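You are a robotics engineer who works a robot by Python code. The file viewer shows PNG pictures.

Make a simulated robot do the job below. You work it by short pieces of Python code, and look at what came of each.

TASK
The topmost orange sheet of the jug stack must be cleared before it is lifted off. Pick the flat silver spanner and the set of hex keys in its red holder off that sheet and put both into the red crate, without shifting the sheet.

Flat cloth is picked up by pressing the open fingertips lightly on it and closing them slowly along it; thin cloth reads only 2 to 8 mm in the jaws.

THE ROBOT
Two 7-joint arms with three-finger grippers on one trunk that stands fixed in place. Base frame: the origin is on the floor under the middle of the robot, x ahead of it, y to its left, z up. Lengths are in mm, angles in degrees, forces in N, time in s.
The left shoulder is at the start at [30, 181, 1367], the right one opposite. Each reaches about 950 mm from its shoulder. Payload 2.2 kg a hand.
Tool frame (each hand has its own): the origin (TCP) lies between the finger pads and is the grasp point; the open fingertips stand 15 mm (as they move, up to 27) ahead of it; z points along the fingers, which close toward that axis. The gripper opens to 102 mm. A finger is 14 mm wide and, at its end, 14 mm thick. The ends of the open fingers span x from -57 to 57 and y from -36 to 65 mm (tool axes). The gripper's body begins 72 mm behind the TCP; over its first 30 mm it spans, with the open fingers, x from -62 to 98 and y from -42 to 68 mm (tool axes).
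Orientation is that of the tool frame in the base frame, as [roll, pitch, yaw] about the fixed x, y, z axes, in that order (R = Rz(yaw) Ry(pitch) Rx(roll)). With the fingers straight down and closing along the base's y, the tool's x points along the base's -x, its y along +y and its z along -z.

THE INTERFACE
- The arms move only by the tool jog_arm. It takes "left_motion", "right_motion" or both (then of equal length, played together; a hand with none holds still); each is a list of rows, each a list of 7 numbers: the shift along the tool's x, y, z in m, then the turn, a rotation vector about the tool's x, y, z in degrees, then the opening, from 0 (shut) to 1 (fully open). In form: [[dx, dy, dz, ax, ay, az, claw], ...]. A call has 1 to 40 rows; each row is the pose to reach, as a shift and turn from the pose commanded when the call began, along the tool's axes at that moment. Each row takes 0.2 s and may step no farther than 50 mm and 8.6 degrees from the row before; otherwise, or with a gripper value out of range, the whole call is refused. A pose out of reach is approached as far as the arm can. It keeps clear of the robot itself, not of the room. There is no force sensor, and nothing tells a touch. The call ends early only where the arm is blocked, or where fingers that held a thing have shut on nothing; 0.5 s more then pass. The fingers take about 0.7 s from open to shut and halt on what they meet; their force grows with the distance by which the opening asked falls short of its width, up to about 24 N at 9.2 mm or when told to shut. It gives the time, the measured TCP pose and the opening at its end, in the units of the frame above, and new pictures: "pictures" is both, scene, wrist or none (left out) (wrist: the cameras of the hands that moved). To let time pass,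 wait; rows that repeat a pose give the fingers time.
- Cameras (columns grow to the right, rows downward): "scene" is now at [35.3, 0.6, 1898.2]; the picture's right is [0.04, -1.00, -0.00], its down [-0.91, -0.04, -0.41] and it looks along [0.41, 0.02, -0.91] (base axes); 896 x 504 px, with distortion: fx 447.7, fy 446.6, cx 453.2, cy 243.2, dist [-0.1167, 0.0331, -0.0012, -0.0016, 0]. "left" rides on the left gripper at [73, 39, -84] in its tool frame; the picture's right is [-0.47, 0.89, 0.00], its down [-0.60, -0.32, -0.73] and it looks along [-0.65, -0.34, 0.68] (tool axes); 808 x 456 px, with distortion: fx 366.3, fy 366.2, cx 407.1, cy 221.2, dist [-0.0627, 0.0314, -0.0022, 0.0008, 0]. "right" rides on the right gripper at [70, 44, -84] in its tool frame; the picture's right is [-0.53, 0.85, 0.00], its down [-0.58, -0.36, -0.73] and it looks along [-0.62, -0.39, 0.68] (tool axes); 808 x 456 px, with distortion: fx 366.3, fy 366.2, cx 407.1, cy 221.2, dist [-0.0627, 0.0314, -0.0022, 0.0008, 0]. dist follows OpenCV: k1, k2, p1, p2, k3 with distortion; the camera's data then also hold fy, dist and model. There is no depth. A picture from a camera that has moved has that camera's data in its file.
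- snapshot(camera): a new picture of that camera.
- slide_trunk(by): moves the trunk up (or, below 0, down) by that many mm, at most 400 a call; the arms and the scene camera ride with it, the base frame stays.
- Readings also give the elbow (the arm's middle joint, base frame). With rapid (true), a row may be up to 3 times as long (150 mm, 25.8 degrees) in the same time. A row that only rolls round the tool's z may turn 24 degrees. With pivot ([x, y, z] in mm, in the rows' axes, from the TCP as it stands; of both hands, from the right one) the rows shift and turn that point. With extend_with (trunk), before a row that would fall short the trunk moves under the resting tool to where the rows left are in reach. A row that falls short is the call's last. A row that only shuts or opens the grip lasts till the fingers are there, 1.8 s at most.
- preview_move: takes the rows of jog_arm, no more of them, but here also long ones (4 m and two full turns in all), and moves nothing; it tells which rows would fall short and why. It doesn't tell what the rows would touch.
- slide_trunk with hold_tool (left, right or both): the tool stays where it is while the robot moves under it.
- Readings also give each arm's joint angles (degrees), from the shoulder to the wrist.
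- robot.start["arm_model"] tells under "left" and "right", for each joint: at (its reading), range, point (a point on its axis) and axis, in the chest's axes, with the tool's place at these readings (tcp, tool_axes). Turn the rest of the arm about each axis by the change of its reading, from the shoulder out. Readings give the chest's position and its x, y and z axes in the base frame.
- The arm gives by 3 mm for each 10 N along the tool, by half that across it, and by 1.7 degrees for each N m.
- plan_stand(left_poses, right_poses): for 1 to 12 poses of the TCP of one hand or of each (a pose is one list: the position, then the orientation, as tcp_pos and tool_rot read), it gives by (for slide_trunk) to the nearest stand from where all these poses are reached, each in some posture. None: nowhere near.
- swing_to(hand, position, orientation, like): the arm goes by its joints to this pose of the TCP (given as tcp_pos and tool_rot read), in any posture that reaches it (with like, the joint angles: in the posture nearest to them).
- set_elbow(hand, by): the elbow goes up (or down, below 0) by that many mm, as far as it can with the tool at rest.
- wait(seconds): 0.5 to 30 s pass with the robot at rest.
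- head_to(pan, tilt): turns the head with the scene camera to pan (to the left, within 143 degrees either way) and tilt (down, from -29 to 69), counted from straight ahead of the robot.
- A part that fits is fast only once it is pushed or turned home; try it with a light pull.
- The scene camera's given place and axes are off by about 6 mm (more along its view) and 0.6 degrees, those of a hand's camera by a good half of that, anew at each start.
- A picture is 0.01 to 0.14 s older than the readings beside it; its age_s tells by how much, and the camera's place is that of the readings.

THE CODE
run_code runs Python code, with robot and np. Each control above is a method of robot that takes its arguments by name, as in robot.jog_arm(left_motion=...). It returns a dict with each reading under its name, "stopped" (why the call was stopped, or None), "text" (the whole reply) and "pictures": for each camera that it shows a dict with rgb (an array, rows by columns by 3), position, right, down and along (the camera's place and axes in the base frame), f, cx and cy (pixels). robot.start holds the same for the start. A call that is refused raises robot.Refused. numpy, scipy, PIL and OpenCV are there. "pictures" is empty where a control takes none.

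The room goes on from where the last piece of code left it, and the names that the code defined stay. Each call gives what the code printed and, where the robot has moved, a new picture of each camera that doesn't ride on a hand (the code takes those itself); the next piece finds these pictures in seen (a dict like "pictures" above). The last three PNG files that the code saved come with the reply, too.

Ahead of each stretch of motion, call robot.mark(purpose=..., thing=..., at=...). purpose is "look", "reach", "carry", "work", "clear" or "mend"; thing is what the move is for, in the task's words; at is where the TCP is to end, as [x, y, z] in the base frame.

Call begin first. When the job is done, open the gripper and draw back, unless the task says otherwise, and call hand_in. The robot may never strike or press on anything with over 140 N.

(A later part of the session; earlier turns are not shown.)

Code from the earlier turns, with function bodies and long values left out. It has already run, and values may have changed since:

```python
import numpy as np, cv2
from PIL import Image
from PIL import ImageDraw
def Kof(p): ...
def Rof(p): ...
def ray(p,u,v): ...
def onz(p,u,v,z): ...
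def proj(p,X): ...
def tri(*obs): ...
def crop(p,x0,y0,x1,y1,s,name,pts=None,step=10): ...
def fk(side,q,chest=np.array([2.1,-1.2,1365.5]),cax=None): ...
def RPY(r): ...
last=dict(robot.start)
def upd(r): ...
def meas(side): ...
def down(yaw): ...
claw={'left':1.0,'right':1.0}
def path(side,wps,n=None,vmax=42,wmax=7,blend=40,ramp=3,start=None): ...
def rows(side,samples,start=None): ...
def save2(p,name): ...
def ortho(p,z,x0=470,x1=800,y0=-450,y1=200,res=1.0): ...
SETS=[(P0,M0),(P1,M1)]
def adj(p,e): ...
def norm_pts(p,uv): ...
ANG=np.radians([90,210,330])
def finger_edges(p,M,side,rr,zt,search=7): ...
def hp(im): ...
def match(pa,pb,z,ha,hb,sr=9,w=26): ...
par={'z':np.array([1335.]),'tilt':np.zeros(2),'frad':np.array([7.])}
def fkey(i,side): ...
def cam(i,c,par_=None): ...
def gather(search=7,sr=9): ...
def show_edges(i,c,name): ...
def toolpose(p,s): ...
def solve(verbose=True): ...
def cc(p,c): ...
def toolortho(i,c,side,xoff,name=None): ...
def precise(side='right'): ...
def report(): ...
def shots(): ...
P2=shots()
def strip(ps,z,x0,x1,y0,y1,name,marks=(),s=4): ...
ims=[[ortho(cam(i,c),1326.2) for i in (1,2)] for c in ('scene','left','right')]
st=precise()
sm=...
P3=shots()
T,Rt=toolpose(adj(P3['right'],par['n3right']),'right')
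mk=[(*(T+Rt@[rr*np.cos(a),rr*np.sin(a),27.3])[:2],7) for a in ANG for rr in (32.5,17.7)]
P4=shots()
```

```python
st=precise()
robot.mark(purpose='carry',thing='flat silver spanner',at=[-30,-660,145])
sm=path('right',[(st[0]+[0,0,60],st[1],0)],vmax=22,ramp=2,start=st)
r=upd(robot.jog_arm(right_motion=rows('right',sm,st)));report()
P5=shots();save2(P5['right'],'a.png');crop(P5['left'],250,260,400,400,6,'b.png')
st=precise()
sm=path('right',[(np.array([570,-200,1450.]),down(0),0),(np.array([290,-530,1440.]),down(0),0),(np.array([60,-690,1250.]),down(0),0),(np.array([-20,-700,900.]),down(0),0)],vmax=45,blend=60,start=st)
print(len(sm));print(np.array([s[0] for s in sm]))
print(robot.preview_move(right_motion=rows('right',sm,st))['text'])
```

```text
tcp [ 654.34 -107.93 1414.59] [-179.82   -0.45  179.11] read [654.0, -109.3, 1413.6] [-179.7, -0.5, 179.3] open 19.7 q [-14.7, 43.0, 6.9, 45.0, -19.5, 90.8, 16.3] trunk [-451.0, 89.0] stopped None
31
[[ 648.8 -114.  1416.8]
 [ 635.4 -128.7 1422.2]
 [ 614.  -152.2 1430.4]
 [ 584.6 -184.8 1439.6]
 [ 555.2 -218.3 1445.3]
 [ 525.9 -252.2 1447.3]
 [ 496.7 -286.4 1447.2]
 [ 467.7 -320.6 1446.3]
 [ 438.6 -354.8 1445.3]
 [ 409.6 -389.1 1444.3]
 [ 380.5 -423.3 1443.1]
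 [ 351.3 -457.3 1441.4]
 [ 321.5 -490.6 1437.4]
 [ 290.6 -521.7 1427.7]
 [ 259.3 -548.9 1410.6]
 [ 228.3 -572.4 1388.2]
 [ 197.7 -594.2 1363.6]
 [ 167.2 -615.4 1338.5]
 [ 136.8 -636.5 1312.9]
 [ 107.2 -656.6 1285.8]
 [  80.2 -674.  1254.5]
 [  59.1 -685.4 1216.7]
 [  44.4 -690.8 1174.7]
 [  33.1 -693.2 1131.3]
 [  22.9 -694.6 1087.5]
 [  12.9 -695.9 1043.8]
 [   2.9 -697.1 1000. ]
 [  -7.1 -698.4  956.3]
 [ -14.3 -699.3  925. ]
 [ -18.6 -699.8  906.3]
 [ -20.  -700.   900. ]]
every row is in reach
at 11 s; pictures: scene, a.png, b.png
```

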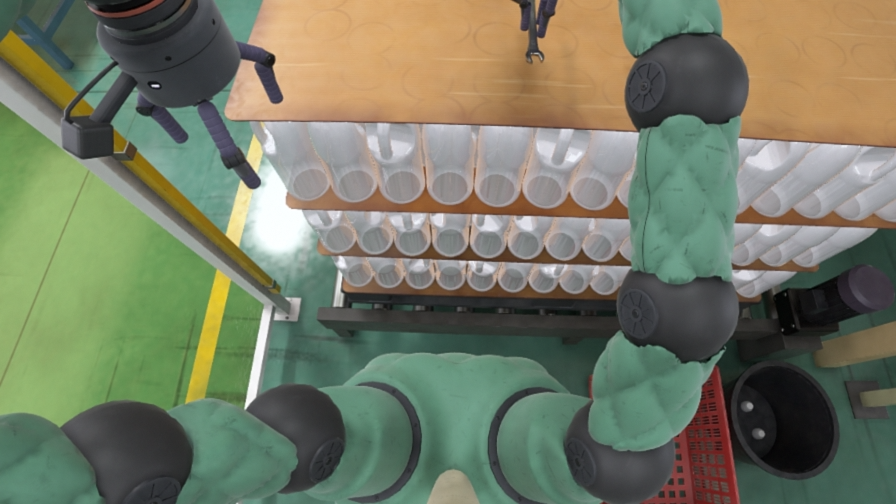

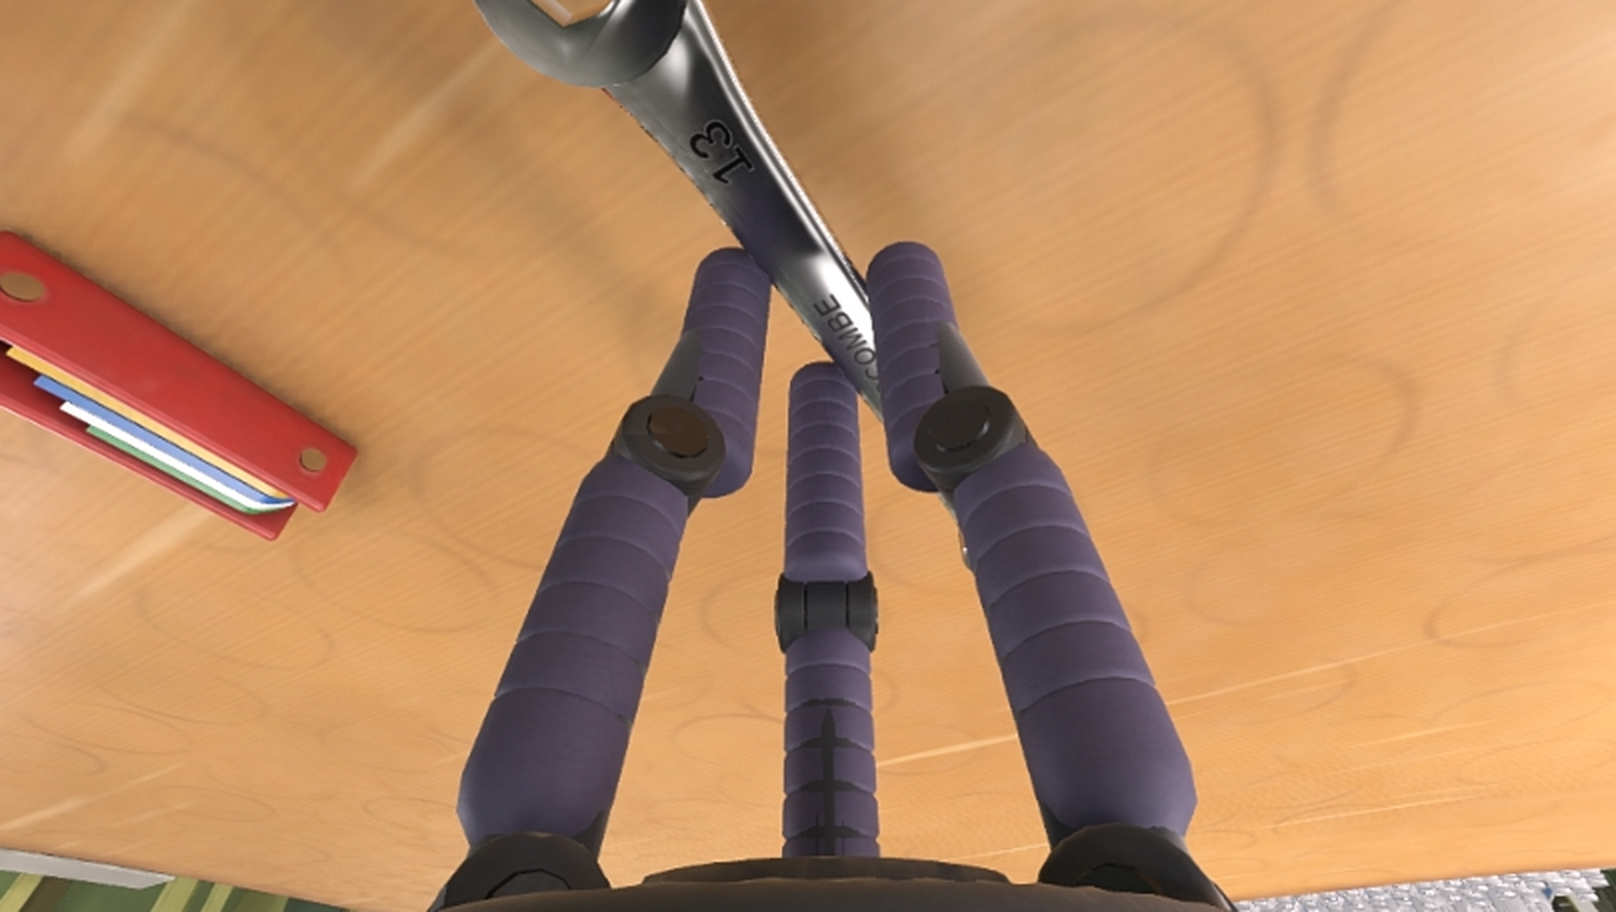

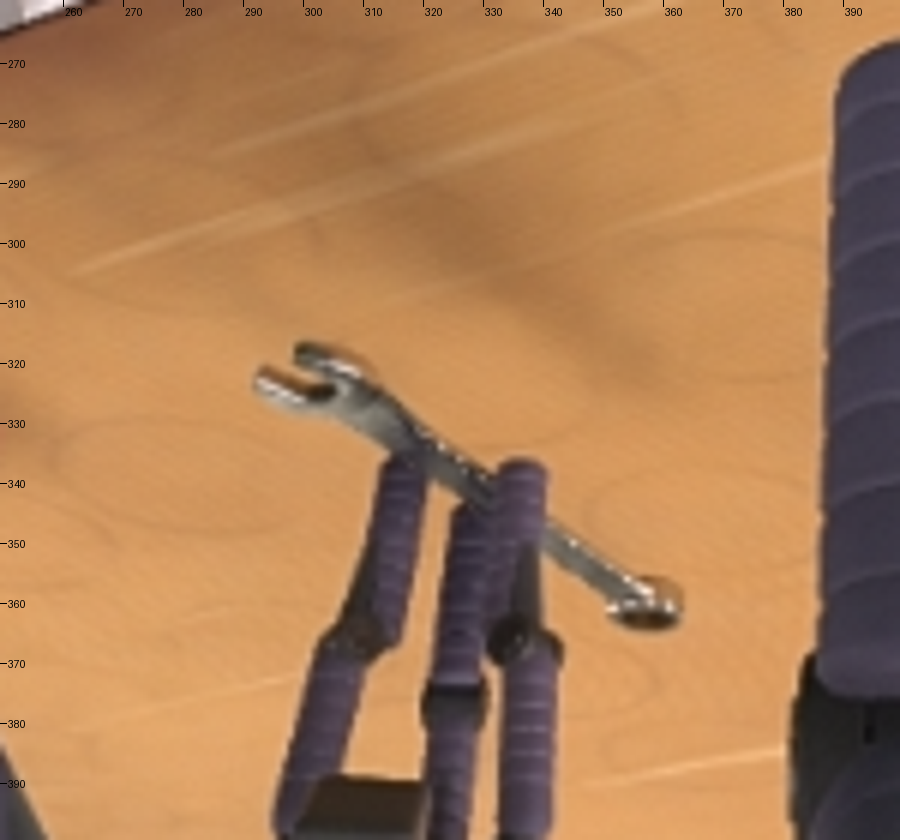

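```python
robot.mark(purpose='look',thing='red crate',at=[654,-108,1415])
r=upd(robot.head_to(pan=-62,tilt=62))
P6=shots();save2(P6['scene'],'a.png');print(r['text'])
print(proj(cc(P6['scene'],'scene'),[s[0] for s in sm[::3]]))
```

```text
clock: 12.7
left_tcp_pos: [298.5, 221.3, 1561.9]
left_tool_rot: [-179.8, 0.3, -179.9]
left_opening: 100.2
left_joint angles: [-22.4, -11.2, -7.8, 108.7, -18.7, 97.3, 21.0]
left_elbow: [-28.2, 332.9, 1707.6]
right_tcp_pos: [654.2, -109.1, 1414.9]
right_tool_rot: [-179.7, -0.5, 179.3]
right_opening: 19.7
right_joint angles: [-14.7, 43.2, 6.8, 44.7, -19.5, 91.0, 16.2]
right_elbow: [315.1, -190.0, 1605.3]
trunk travel left (down, up): [-451.0, 89.0]
chest position: [3.7, 1.3, 1365.4]
chest axes: [[1.0, 0.0, -0.0027], [0.0, 1.0, -0.0006], [0.0027, 0.0006, 1.0]]
head pan, tilt: [-62.1, 62.0]
[[ 63.5 187.2]
 [119.9 156.9]
 [212.4 123.4]
 [307.   96.3]
 [397.4  74.9]
 [476.7  86.3]
 [536.8 113.7]
 [574.5 146.4]
 [577.4 187.7]
 [576.3 222. ]
 [575.9 234.6]]
at 13 s; pictures: scene, a.png
```

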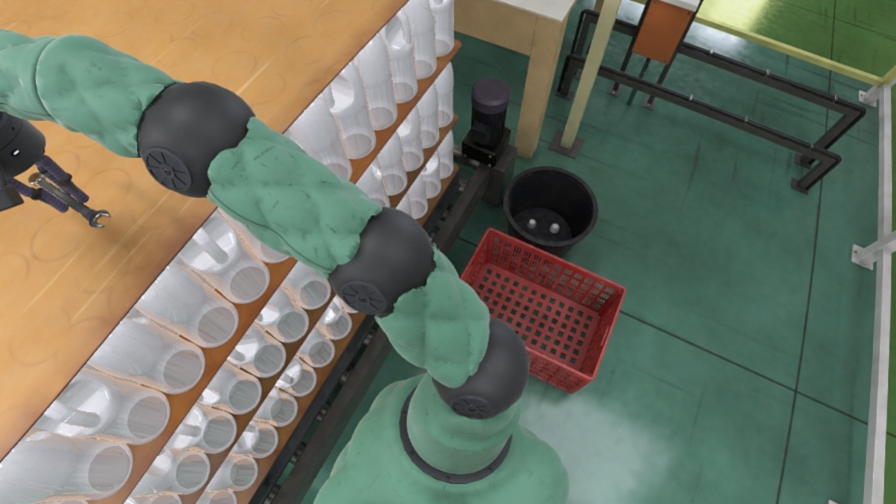

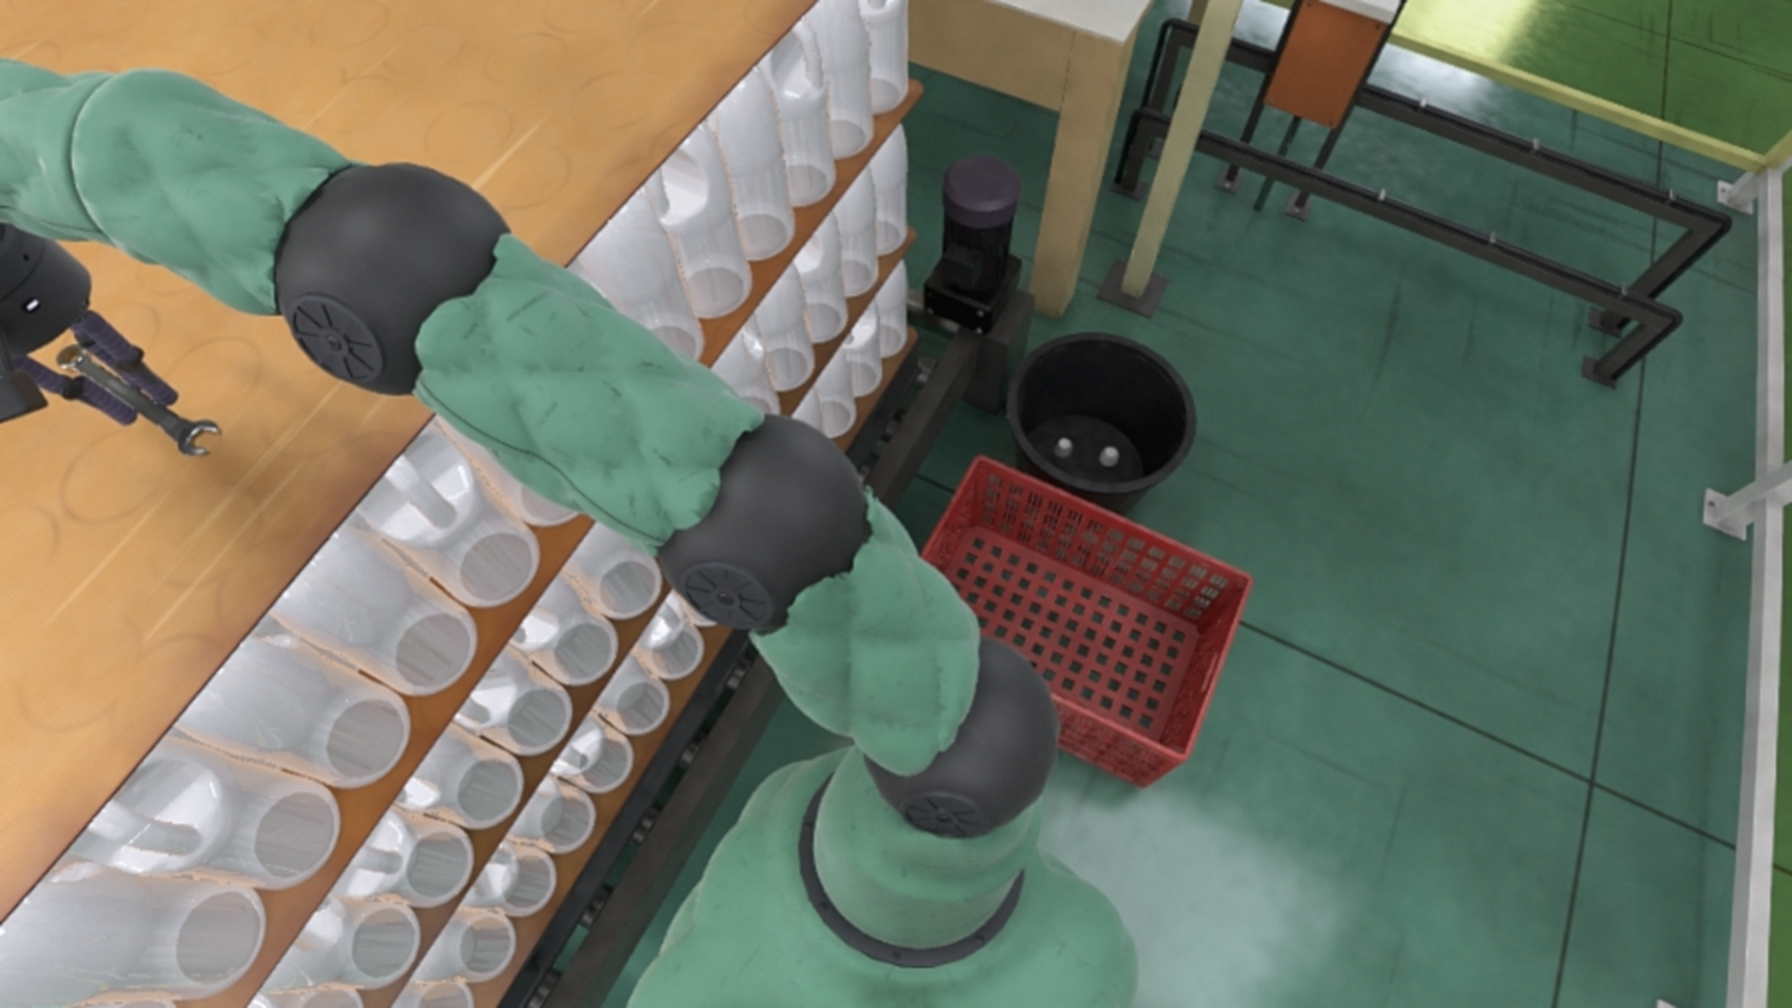

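```python
S6=cc(P6['scene'],'scene')
for u,v in [(489,228),(626.5,288),(594,379.5),(530,352)]: print(onz(S6,u,v,310))
print(onz(S6,571,393,0))
robot.mark(purpose='carry',thing='flat silver spanner',at=[-30,-660,145])
st=precise()
sm=path('right',[(np.array([570,-200,1450.]),down(0),0),(np.array([290,-530,1440.]),down(0),0),(np.array([60,-690,1250.]),down(0),0),(np.array([-20,-700,900.]),down(0),0)],vmax=45,blend=60,start=st)
r=upd(robot.jog_arm(right_motion=rows('right',sm,st)));report();print(r['text'])
P7=shots();save2(P7['right'],'a.png');save2(P7['left'],'b.png')
```

```text
[ 293.8 -941.5  310. ]
[-297.7 -946.7  310. ]
[-301.1 -556.   310. ]
[ -57.6 -545.   310. ]
[-293.4 -556.8    0. ]
tcp [ -19.74 -697.6   893.81] [179.73   0.26 179.84] read [-19.8, -697.7, 895.1] [179.9, 0.3, 179.8] open 19.7 q [95.1, 38.9, 30.2, 68.1, 5.4, 23.0, -99.7] trunk [-451.0, 89.0] stopped None
clock: 20.0
left_tcp_pos: [297.0, 218.6, 1561.6]
left_tool_rot: [-179.9, 0.3, -180.0]
left_opening: 100.2
left_joint angles: [-21.9, -10.9, -7.7, 108.5, -18.7, 97.1, 20.6]
left_elbow: [-25.8, 330.1, 1708.6]
right_tcp_pos: [-19.8, -697.7, 895.1]
right_tool_rot: [179.9, 0.3, 179.8]
right_opening: 19.7
right_joint angles: [95.1, 38.9, 30.2, 68.1, 5.4, 23.0, -99.7]
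right_elbow: [4.2, -531.2, 1431.4]
right joints allow a turn about the tool's z of: [270.0, -70.0]
trunk travel left (down, up): [-451.0, 89.0]
chest position: [2.0, -2.2, 1364.6]
chest axes: [[1.0, 0.0, -0.0007], [0.0, 1.0, 0.0016], [0.0007, -0.0016, 1.0]]
head pan, tilt: [-62.1, 62.0]
at 20 s; pictures: scene, a.png, b.png
```

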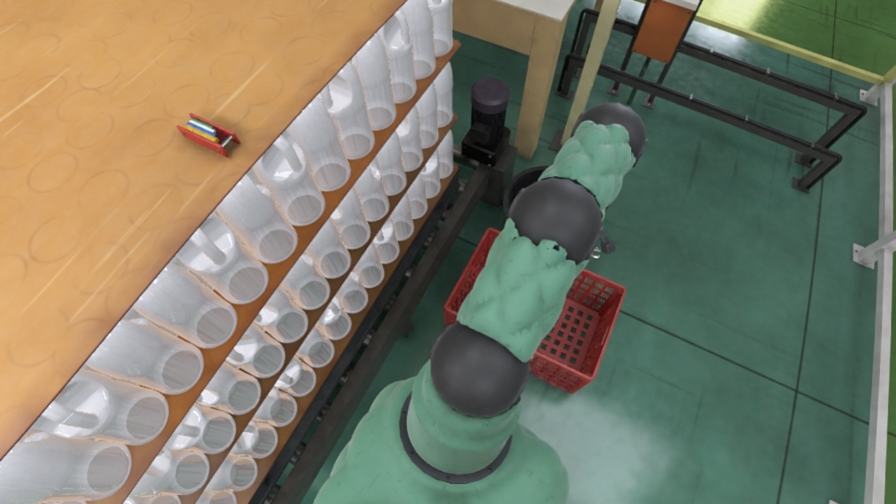

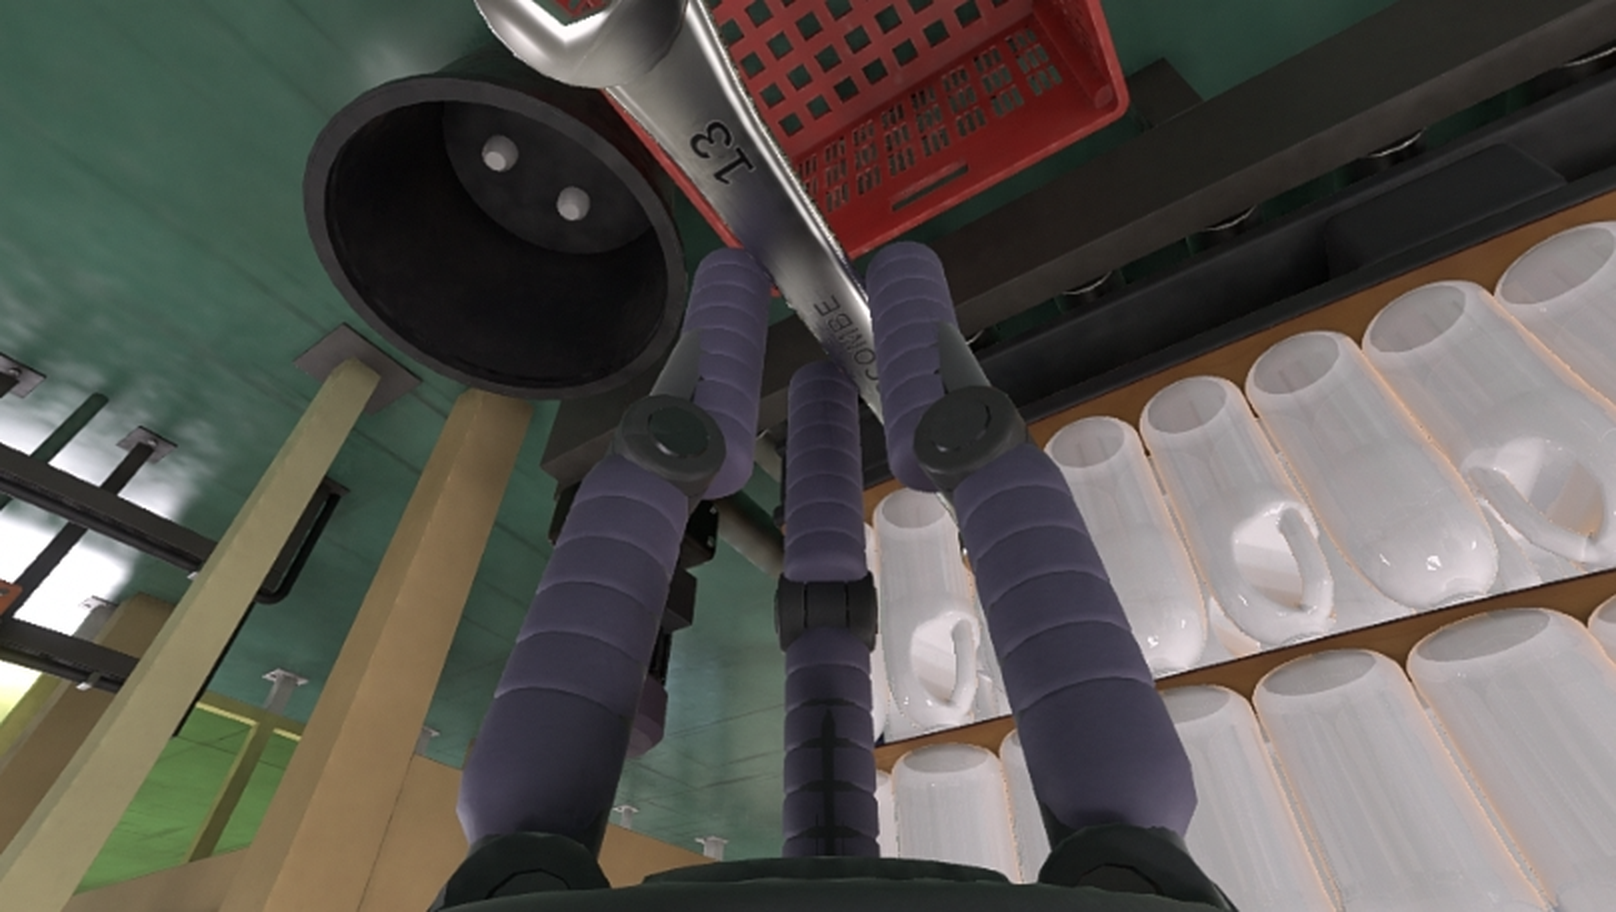

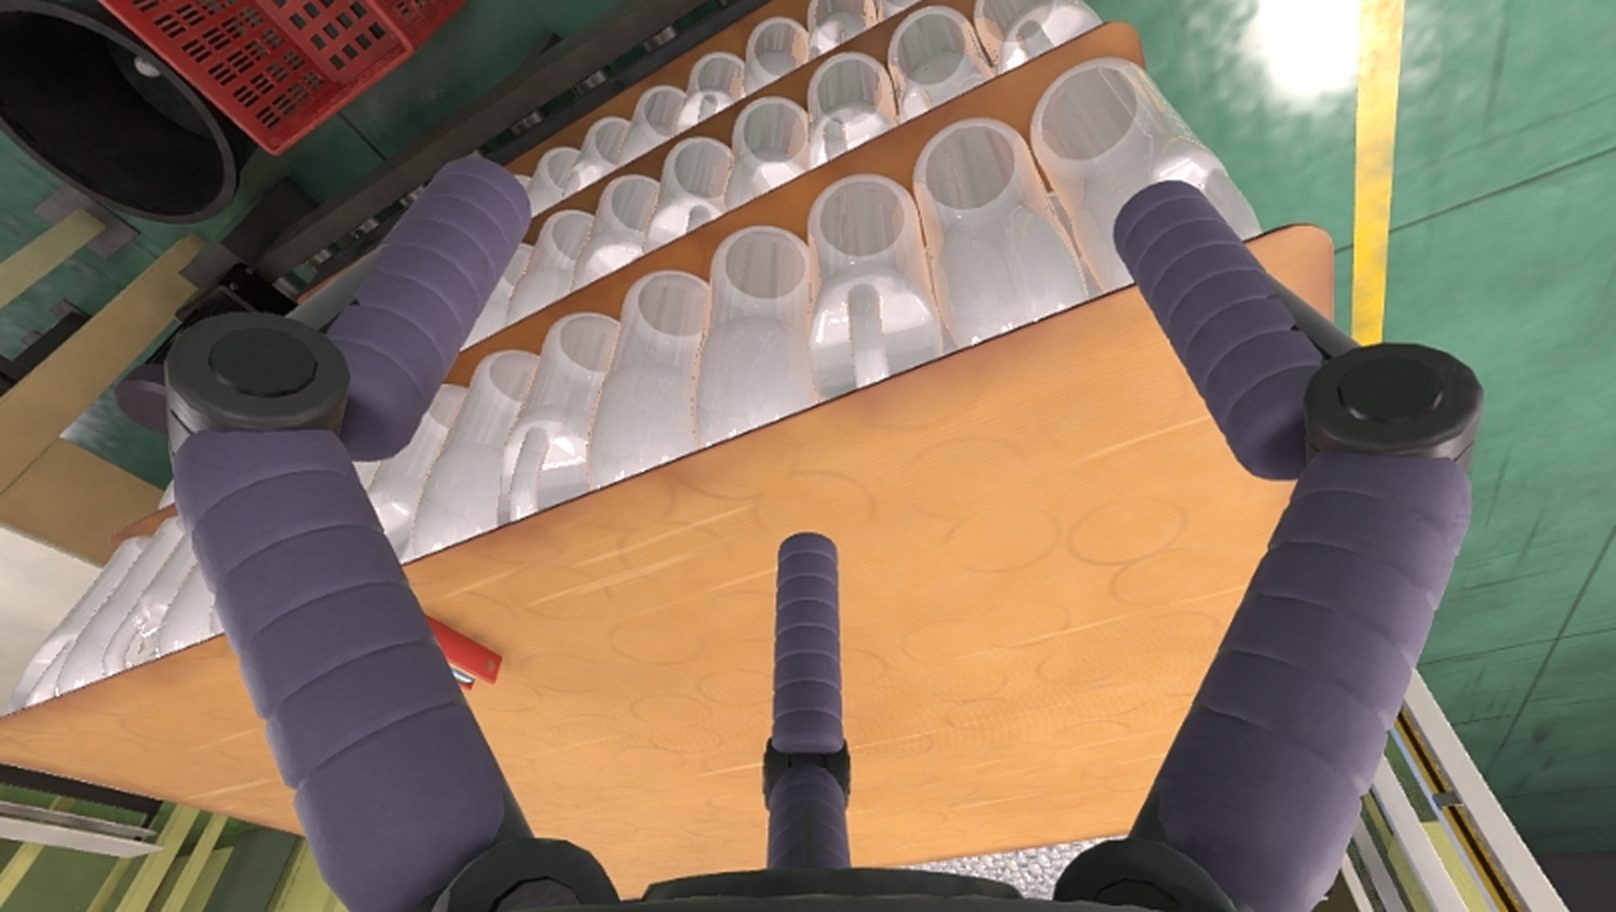

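```python
r=upd(robot.slide_trunk(by=-400));report()
r=upd(robot.slide_trunk(by=last['trunk travel left (down, up)'][0]));report();print(r['text'])
P8=shots();save2(P8['right'],'a.png');save2(P8['left'],'b.png');save2(P8['scene'],'c.png')
```

```text
tcp [ -18.48 -696.3   495.43] [179.75   0.26 179.78] read [-20.2, -696.2, 494.3] [179.9, 0.3, 179.8] open 19.1 q [95.2, 39.4, 29.3, 68.6, 5.5, 22.9, -99.8] trunk [-51.0, 489.0] stopped None
tcp [ -19.39 -697.24  445.34] [179.87   0.2  179.89] read [-19.2, -697.6, 445.9] [179.9, 0.3, 179.8] open 19.1 q [95.1, 39.1, 29.3, 68.8, 5.5, 23.0, -99.7] trunk [0.0, 540.0] stopped None
clock: 26.7
left_tcp_pos: [298.3, 219.7, 1111.7]
left_tool_rot: [-179.8, 0.3, 180.0]
left_opening: 100.2
left_joint angles: [-22.0, -8.6, -12.2, 110.4, -18.7, 97.4, 20.6]
left_elbow: [-23.1, 330.9, 1257.4]
right_tcp_pos: [-19.2, -697.6, 445.9]
right_tool_rot: [179.9, 0.3, 179.8]
right_opening: 19.1
right_joint angles: [95.1, 39.1, 29.3, 68.8, 5.5, 23.0, -99.7]
right_elbow: [1.1, -531.7, 977.2]
trunk travel left (down, up): [0.0, 540.0]
chest position: [0.4, -2.0, 914.4]
chest axes: [[1.0, 0.0, -0.0007], [0.0, 1.0, 0.0016], [0.0007, -0.0016, 1.0]]
head pan, tilt: [-62.1, 62.0]
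at 27 s; pictures: scene, a.png, b.png, c.png
```

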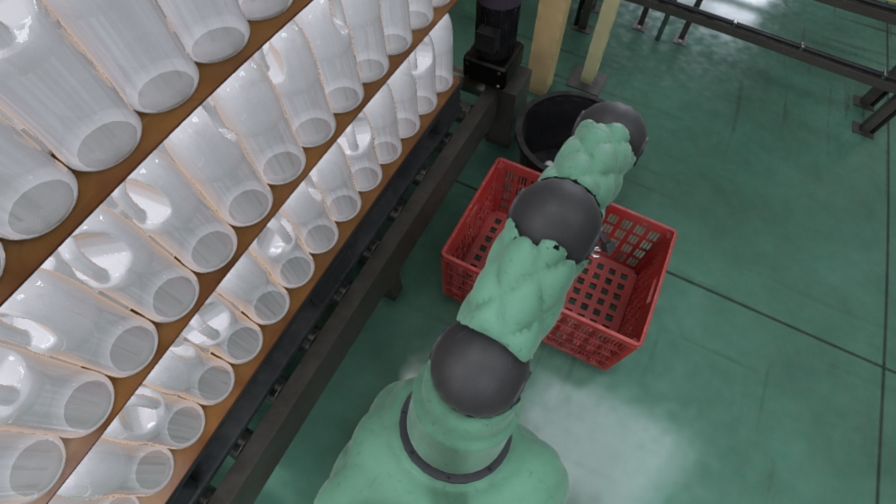

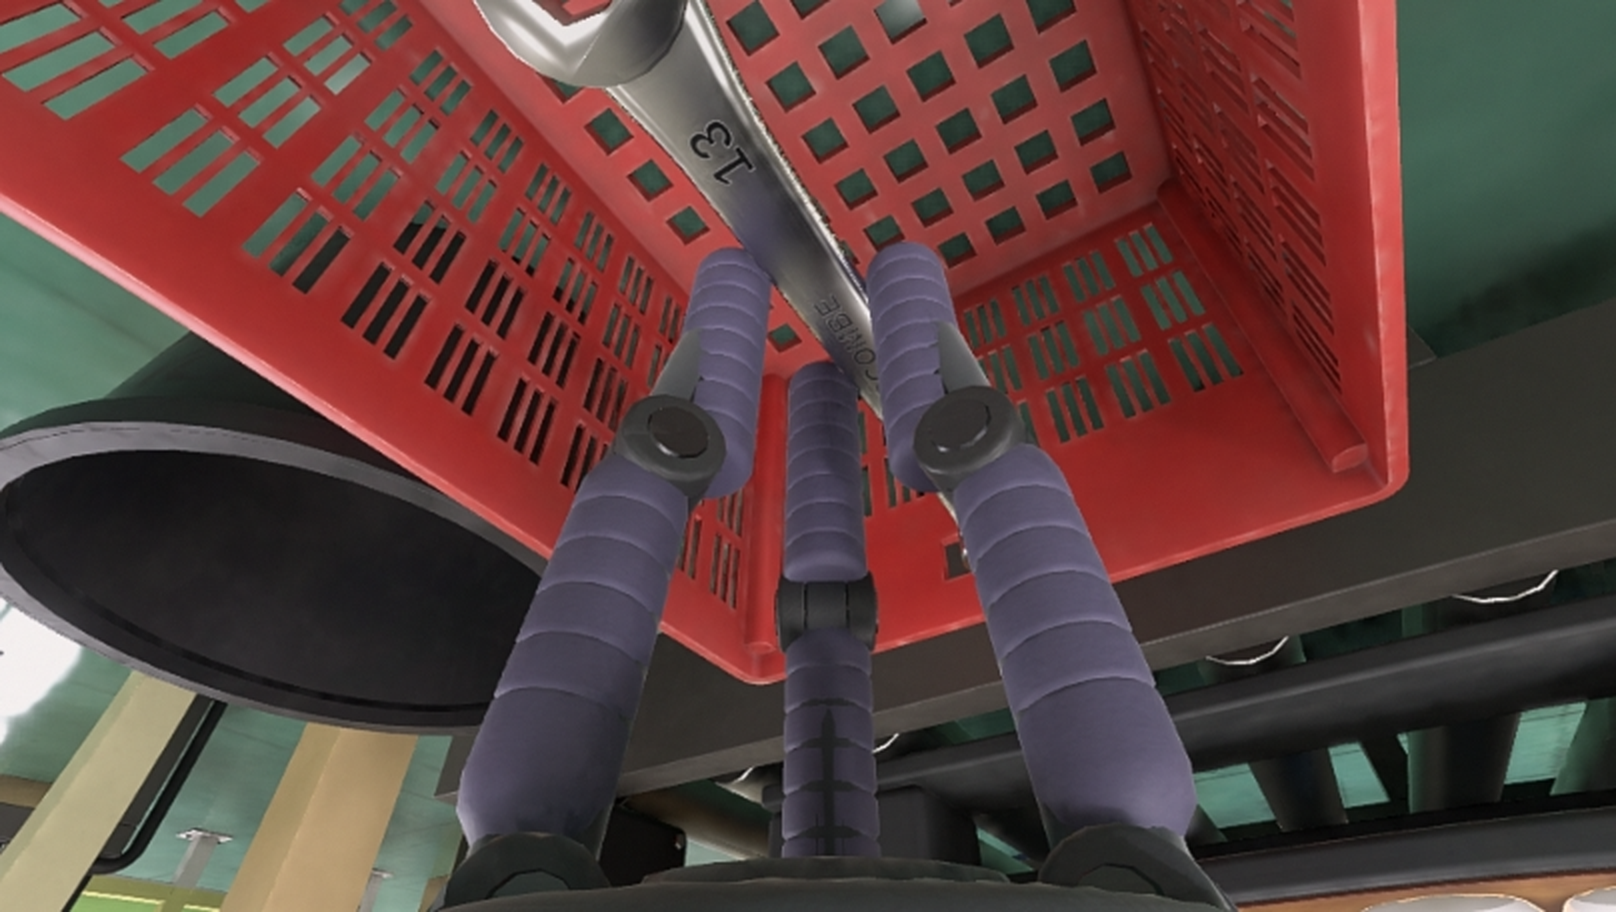

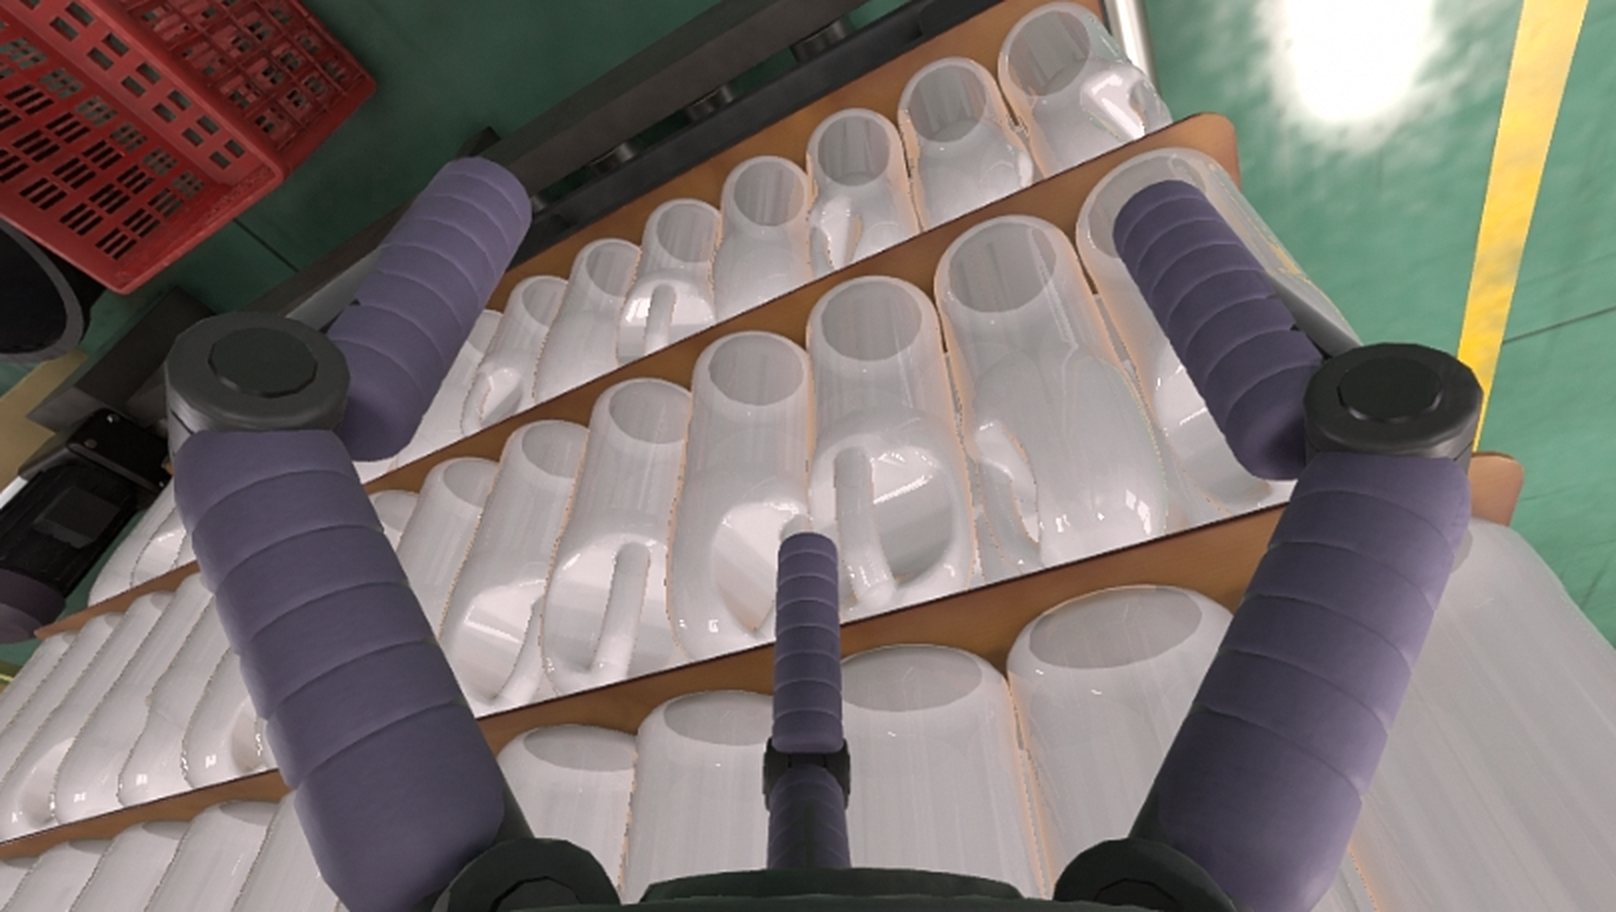

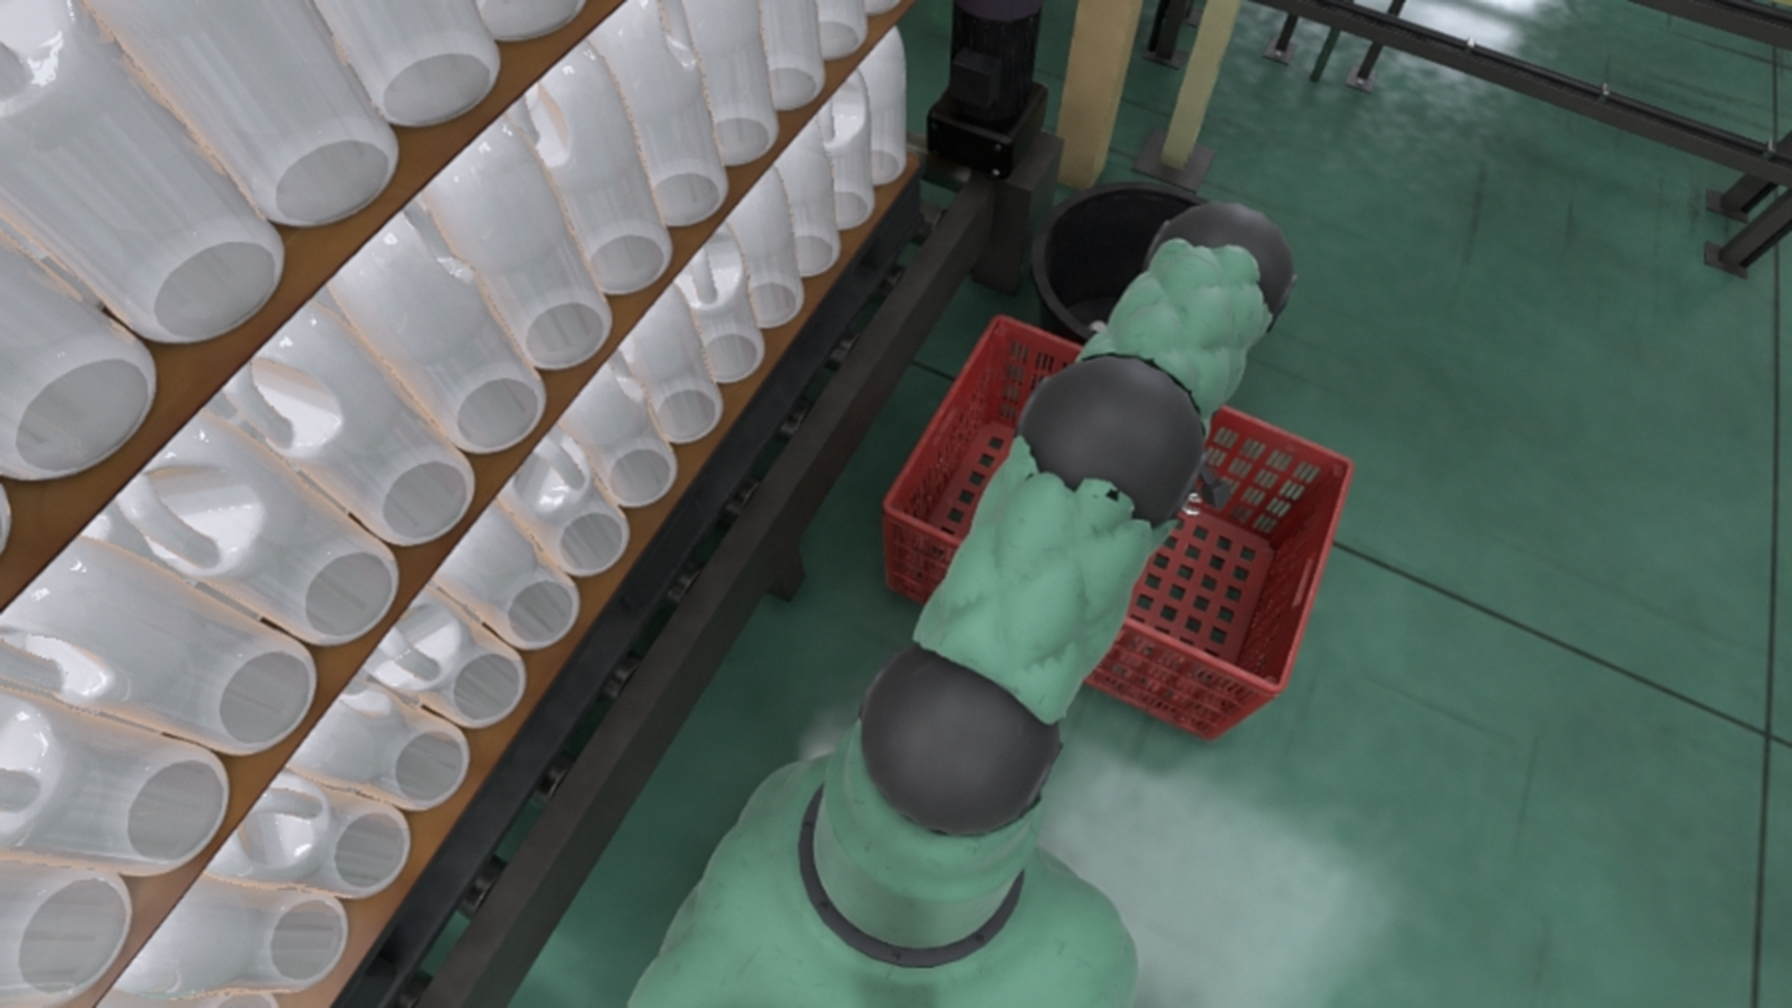

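```python
S8,L8,R8,R7=cc(P8['scene'],'scene'),cc(P8['left'],'left'),cc(P8['right'],'right'),cc(P7['right'],'right')
print('near corner',tri((S8,442,252.5),(L8,141,89),(R8,702.5,243.5),(R7,563.5,54)))
print('far corner',tri((S8,500,158),(L8,62,146),(R8,380,342)))
for u,v in [(698,2),(701,100),(703,200),(680,2),(686,100),(692,200)]: print('rim',onz(R8,u,v,310))
for u,v in [(640,348),(565,315),(477,274)]: print('rimS',onz(S8,u,v,310))
print('floor corner',onz(R8,578,98,10))
st=precise()
def ok(p,R):
    t=robot.preview_move(right_motion=rows('right',[(np.array(p,float),R,0)],st))['text'];return t.startswith('every'),t
for x in (-30,30,100):
  for y in (-640,-655,-670):
    lo,hi=90,260
    while hi-lo>3:
        m=(lo+hi)/2
        o,t=ok([x,y,m],down(0))
        if o: hi=m
        else: lo=m;tt=t
    print(x,y,round(hi),tt[:300].replace('\n',' '))
```

```text
near corner (array([ 293.3, -553.6,  311.7]), [np.float64(2.421380167887374), np.float64(4.391776149183893), np.float64(3.654581180265328), np.float64(2.616964923890613)])
far corner (array([ 294.2, -940.6,  308.8]), [np.float64(5.45487513429068), np.float64(4.019902183719837), np.float64(1.847206686915456)])
rim [  45.2 -549.4  310. ]
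rim [ 113.7 -549.2  310. ]
rim [ 222.5 -549.8  310. ]
rim [  39.9 -557.8  310. ]
rim [ 108.3 -557.9  310. ]
rim [ 217.2 -558.   310. ]
rimS [-297.7 -546.9  310. ]
rimS [ -85.5 -542.4  310. ]
rimS [ 176.7 -542.6  310. ]
floor corner [ 286.1 -574.3   10. ]
-30 -640 127 right hand would fall short: row 1 (row 1: joint 2 at its end (1 is at the shoulder); short by 5.0 mm and 0.0 degrees; no clear posture reaches the last pose from here; with extend_with the robot looks for a place from which the rows are in reach)
-30 -655 138 right hand would fall short: row 1 (row 1: joint 2 at its end (1 is at the shoulder); short by 6.0 mm and 0.0 degrees; no clear posture reaches the last pose from here; with extend_with the robot looks for a place from which the rows are in reach)
-30 -670 151 right hand would fall short: row 1 (row 1: the arm is stretched; short by 6.0 mm and 0.0 degrees; no clear posture reaches the last pose from here; with extend_with the robot looks for a place from which the rows are in reach)
30 -640 125 right hand would fall short: row 1 (row 1: joint 2 at its end (1 is at the shoulder); short by 4.0 mm and 0.0 degrees; no clear posture reaches the last pose from here; with extend_with the robot looks for a place from which the rows are in reach)
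30 -655 135 right hand would fall short: row 1 (row 1: joint 2 at its end (1 is at the shoulder); short by 6.0 mm and 0.0 degrees; no clear posture reaches the last pose from here; with extend_with the robot looks for a place from which the rows are in reach)
30 -670 148 right hand would fall short: row 1 (row 1: the arm is stretched; short by 5.0 mm and 0.0 degrees; no clear posture reaches the last pose from here; with extend_with the robot looks for a place from which the rows are in reach)
100 -640 127 right hand would fall short: row 1 (row 1: joint 2 at its end (1 is at the shoulder); short by 6.0 mm and 0.0 degrees; no clear posture reaches the last pose from here; with extend_with the robot looks for a place from which the rows are in reach)
100 -655 140 right hand would fall short: row 1 (row 1: joint 2 at its end (1 is at the shoulder); short by 5.0 mm and 0.0 degrees; no clear posture reaches the last pose from here; with extend_with the robot looks for a place from which the rows are in reach)
100 -670 154 right hand would fall short: row 1 (row 1: joint 2 at its end (1 is at the shoulder); short by 5.0 mm and 0.0 degrees; no clear posture reaches the last pose from here; with extend_with the robot looks for a place from which the rows are in reach)
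at 27 s; pictures: scene
```

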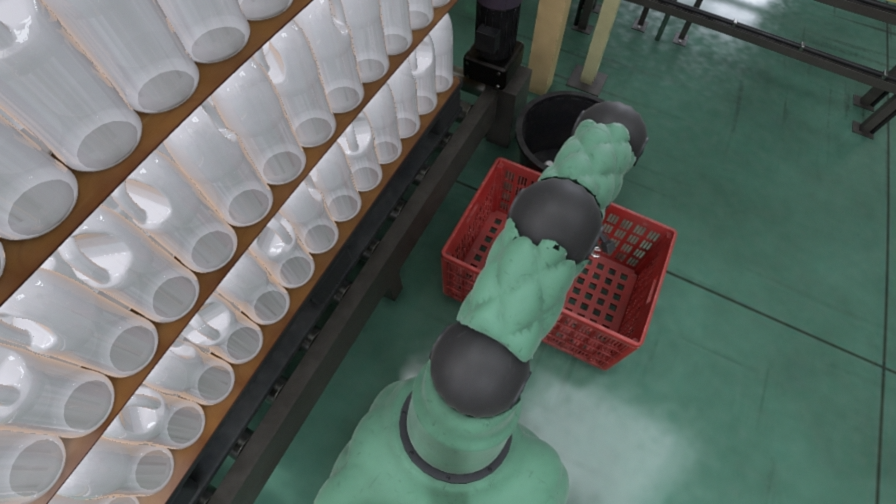

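```python
st=precise()
robot.mark(purpose='carry',thing='flat silver spanner',at=[-30,-640,131])
sm=path('right',[(np.array([-30,-640,131.]),down(20),0)],vmax=32,ramp=4,start=st)
t=robot.preview_move(right_motion=rows('right',sm,st))['text'];print(len(sm),t)
if t.startswith('every'):
    r=upd(robot.jog_arm(right_motion=rows('right',sm,st)));report();print(r['text'])
    P9=shots();save2(P9['right'],'a.png');save2(P9['scene'],'c.png')
```

```text
15 every row is in reach
tcp [ -30.52 -638.76  129.25] [-179.9     0.22 -160.18] read [-30.8, -639.4, 128.4] [-179.9, 0.3, -160.2] open 19.1 q [95.6, 110.9, 1.5, 17.3, 4.5, 30.3, -119.0] trunk [0.0, 540.0] stopped None
clock: 30.2
left_tcp_pos: [297.8, 218.7, 1110.2]
left_tool_rot: [-179.8, 0.3, 179.9]
left_opening: 100.2
left_joint angles: [-22.0, -8.6, -12.2, 110.6, -18.7, 97.2, 20.7]
left_elbow: [-23.1, 330.9, 1257.4]
right_tcp_pos: [-30.8, -639.4, 128.4]
right_tool_rot: [-179.9, 0.3, -160.2]
right_opening: 19.1
right_joint angles: [95.6, 110.9, 1.5, 17.3, 4.5, 30.3, -119.0]
right_elbow: [-3.3, -431.7, 642.1]
right joints allow a turn about the tool's z of: [290.0, -50.0]
trunk travel left (down, up): [0.0, 540.0]
chest position: [0.4, -1.8, 914.6]
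chest axes: [[1.0, 0.0, -0.0006], [0.0, 1.0, 0.0013], [0.0006, -0.0013, 1.0]]
head pan, tilt: [-62.1, 62.0]
at 30 s; pictures: scene, a.png, c.png
```

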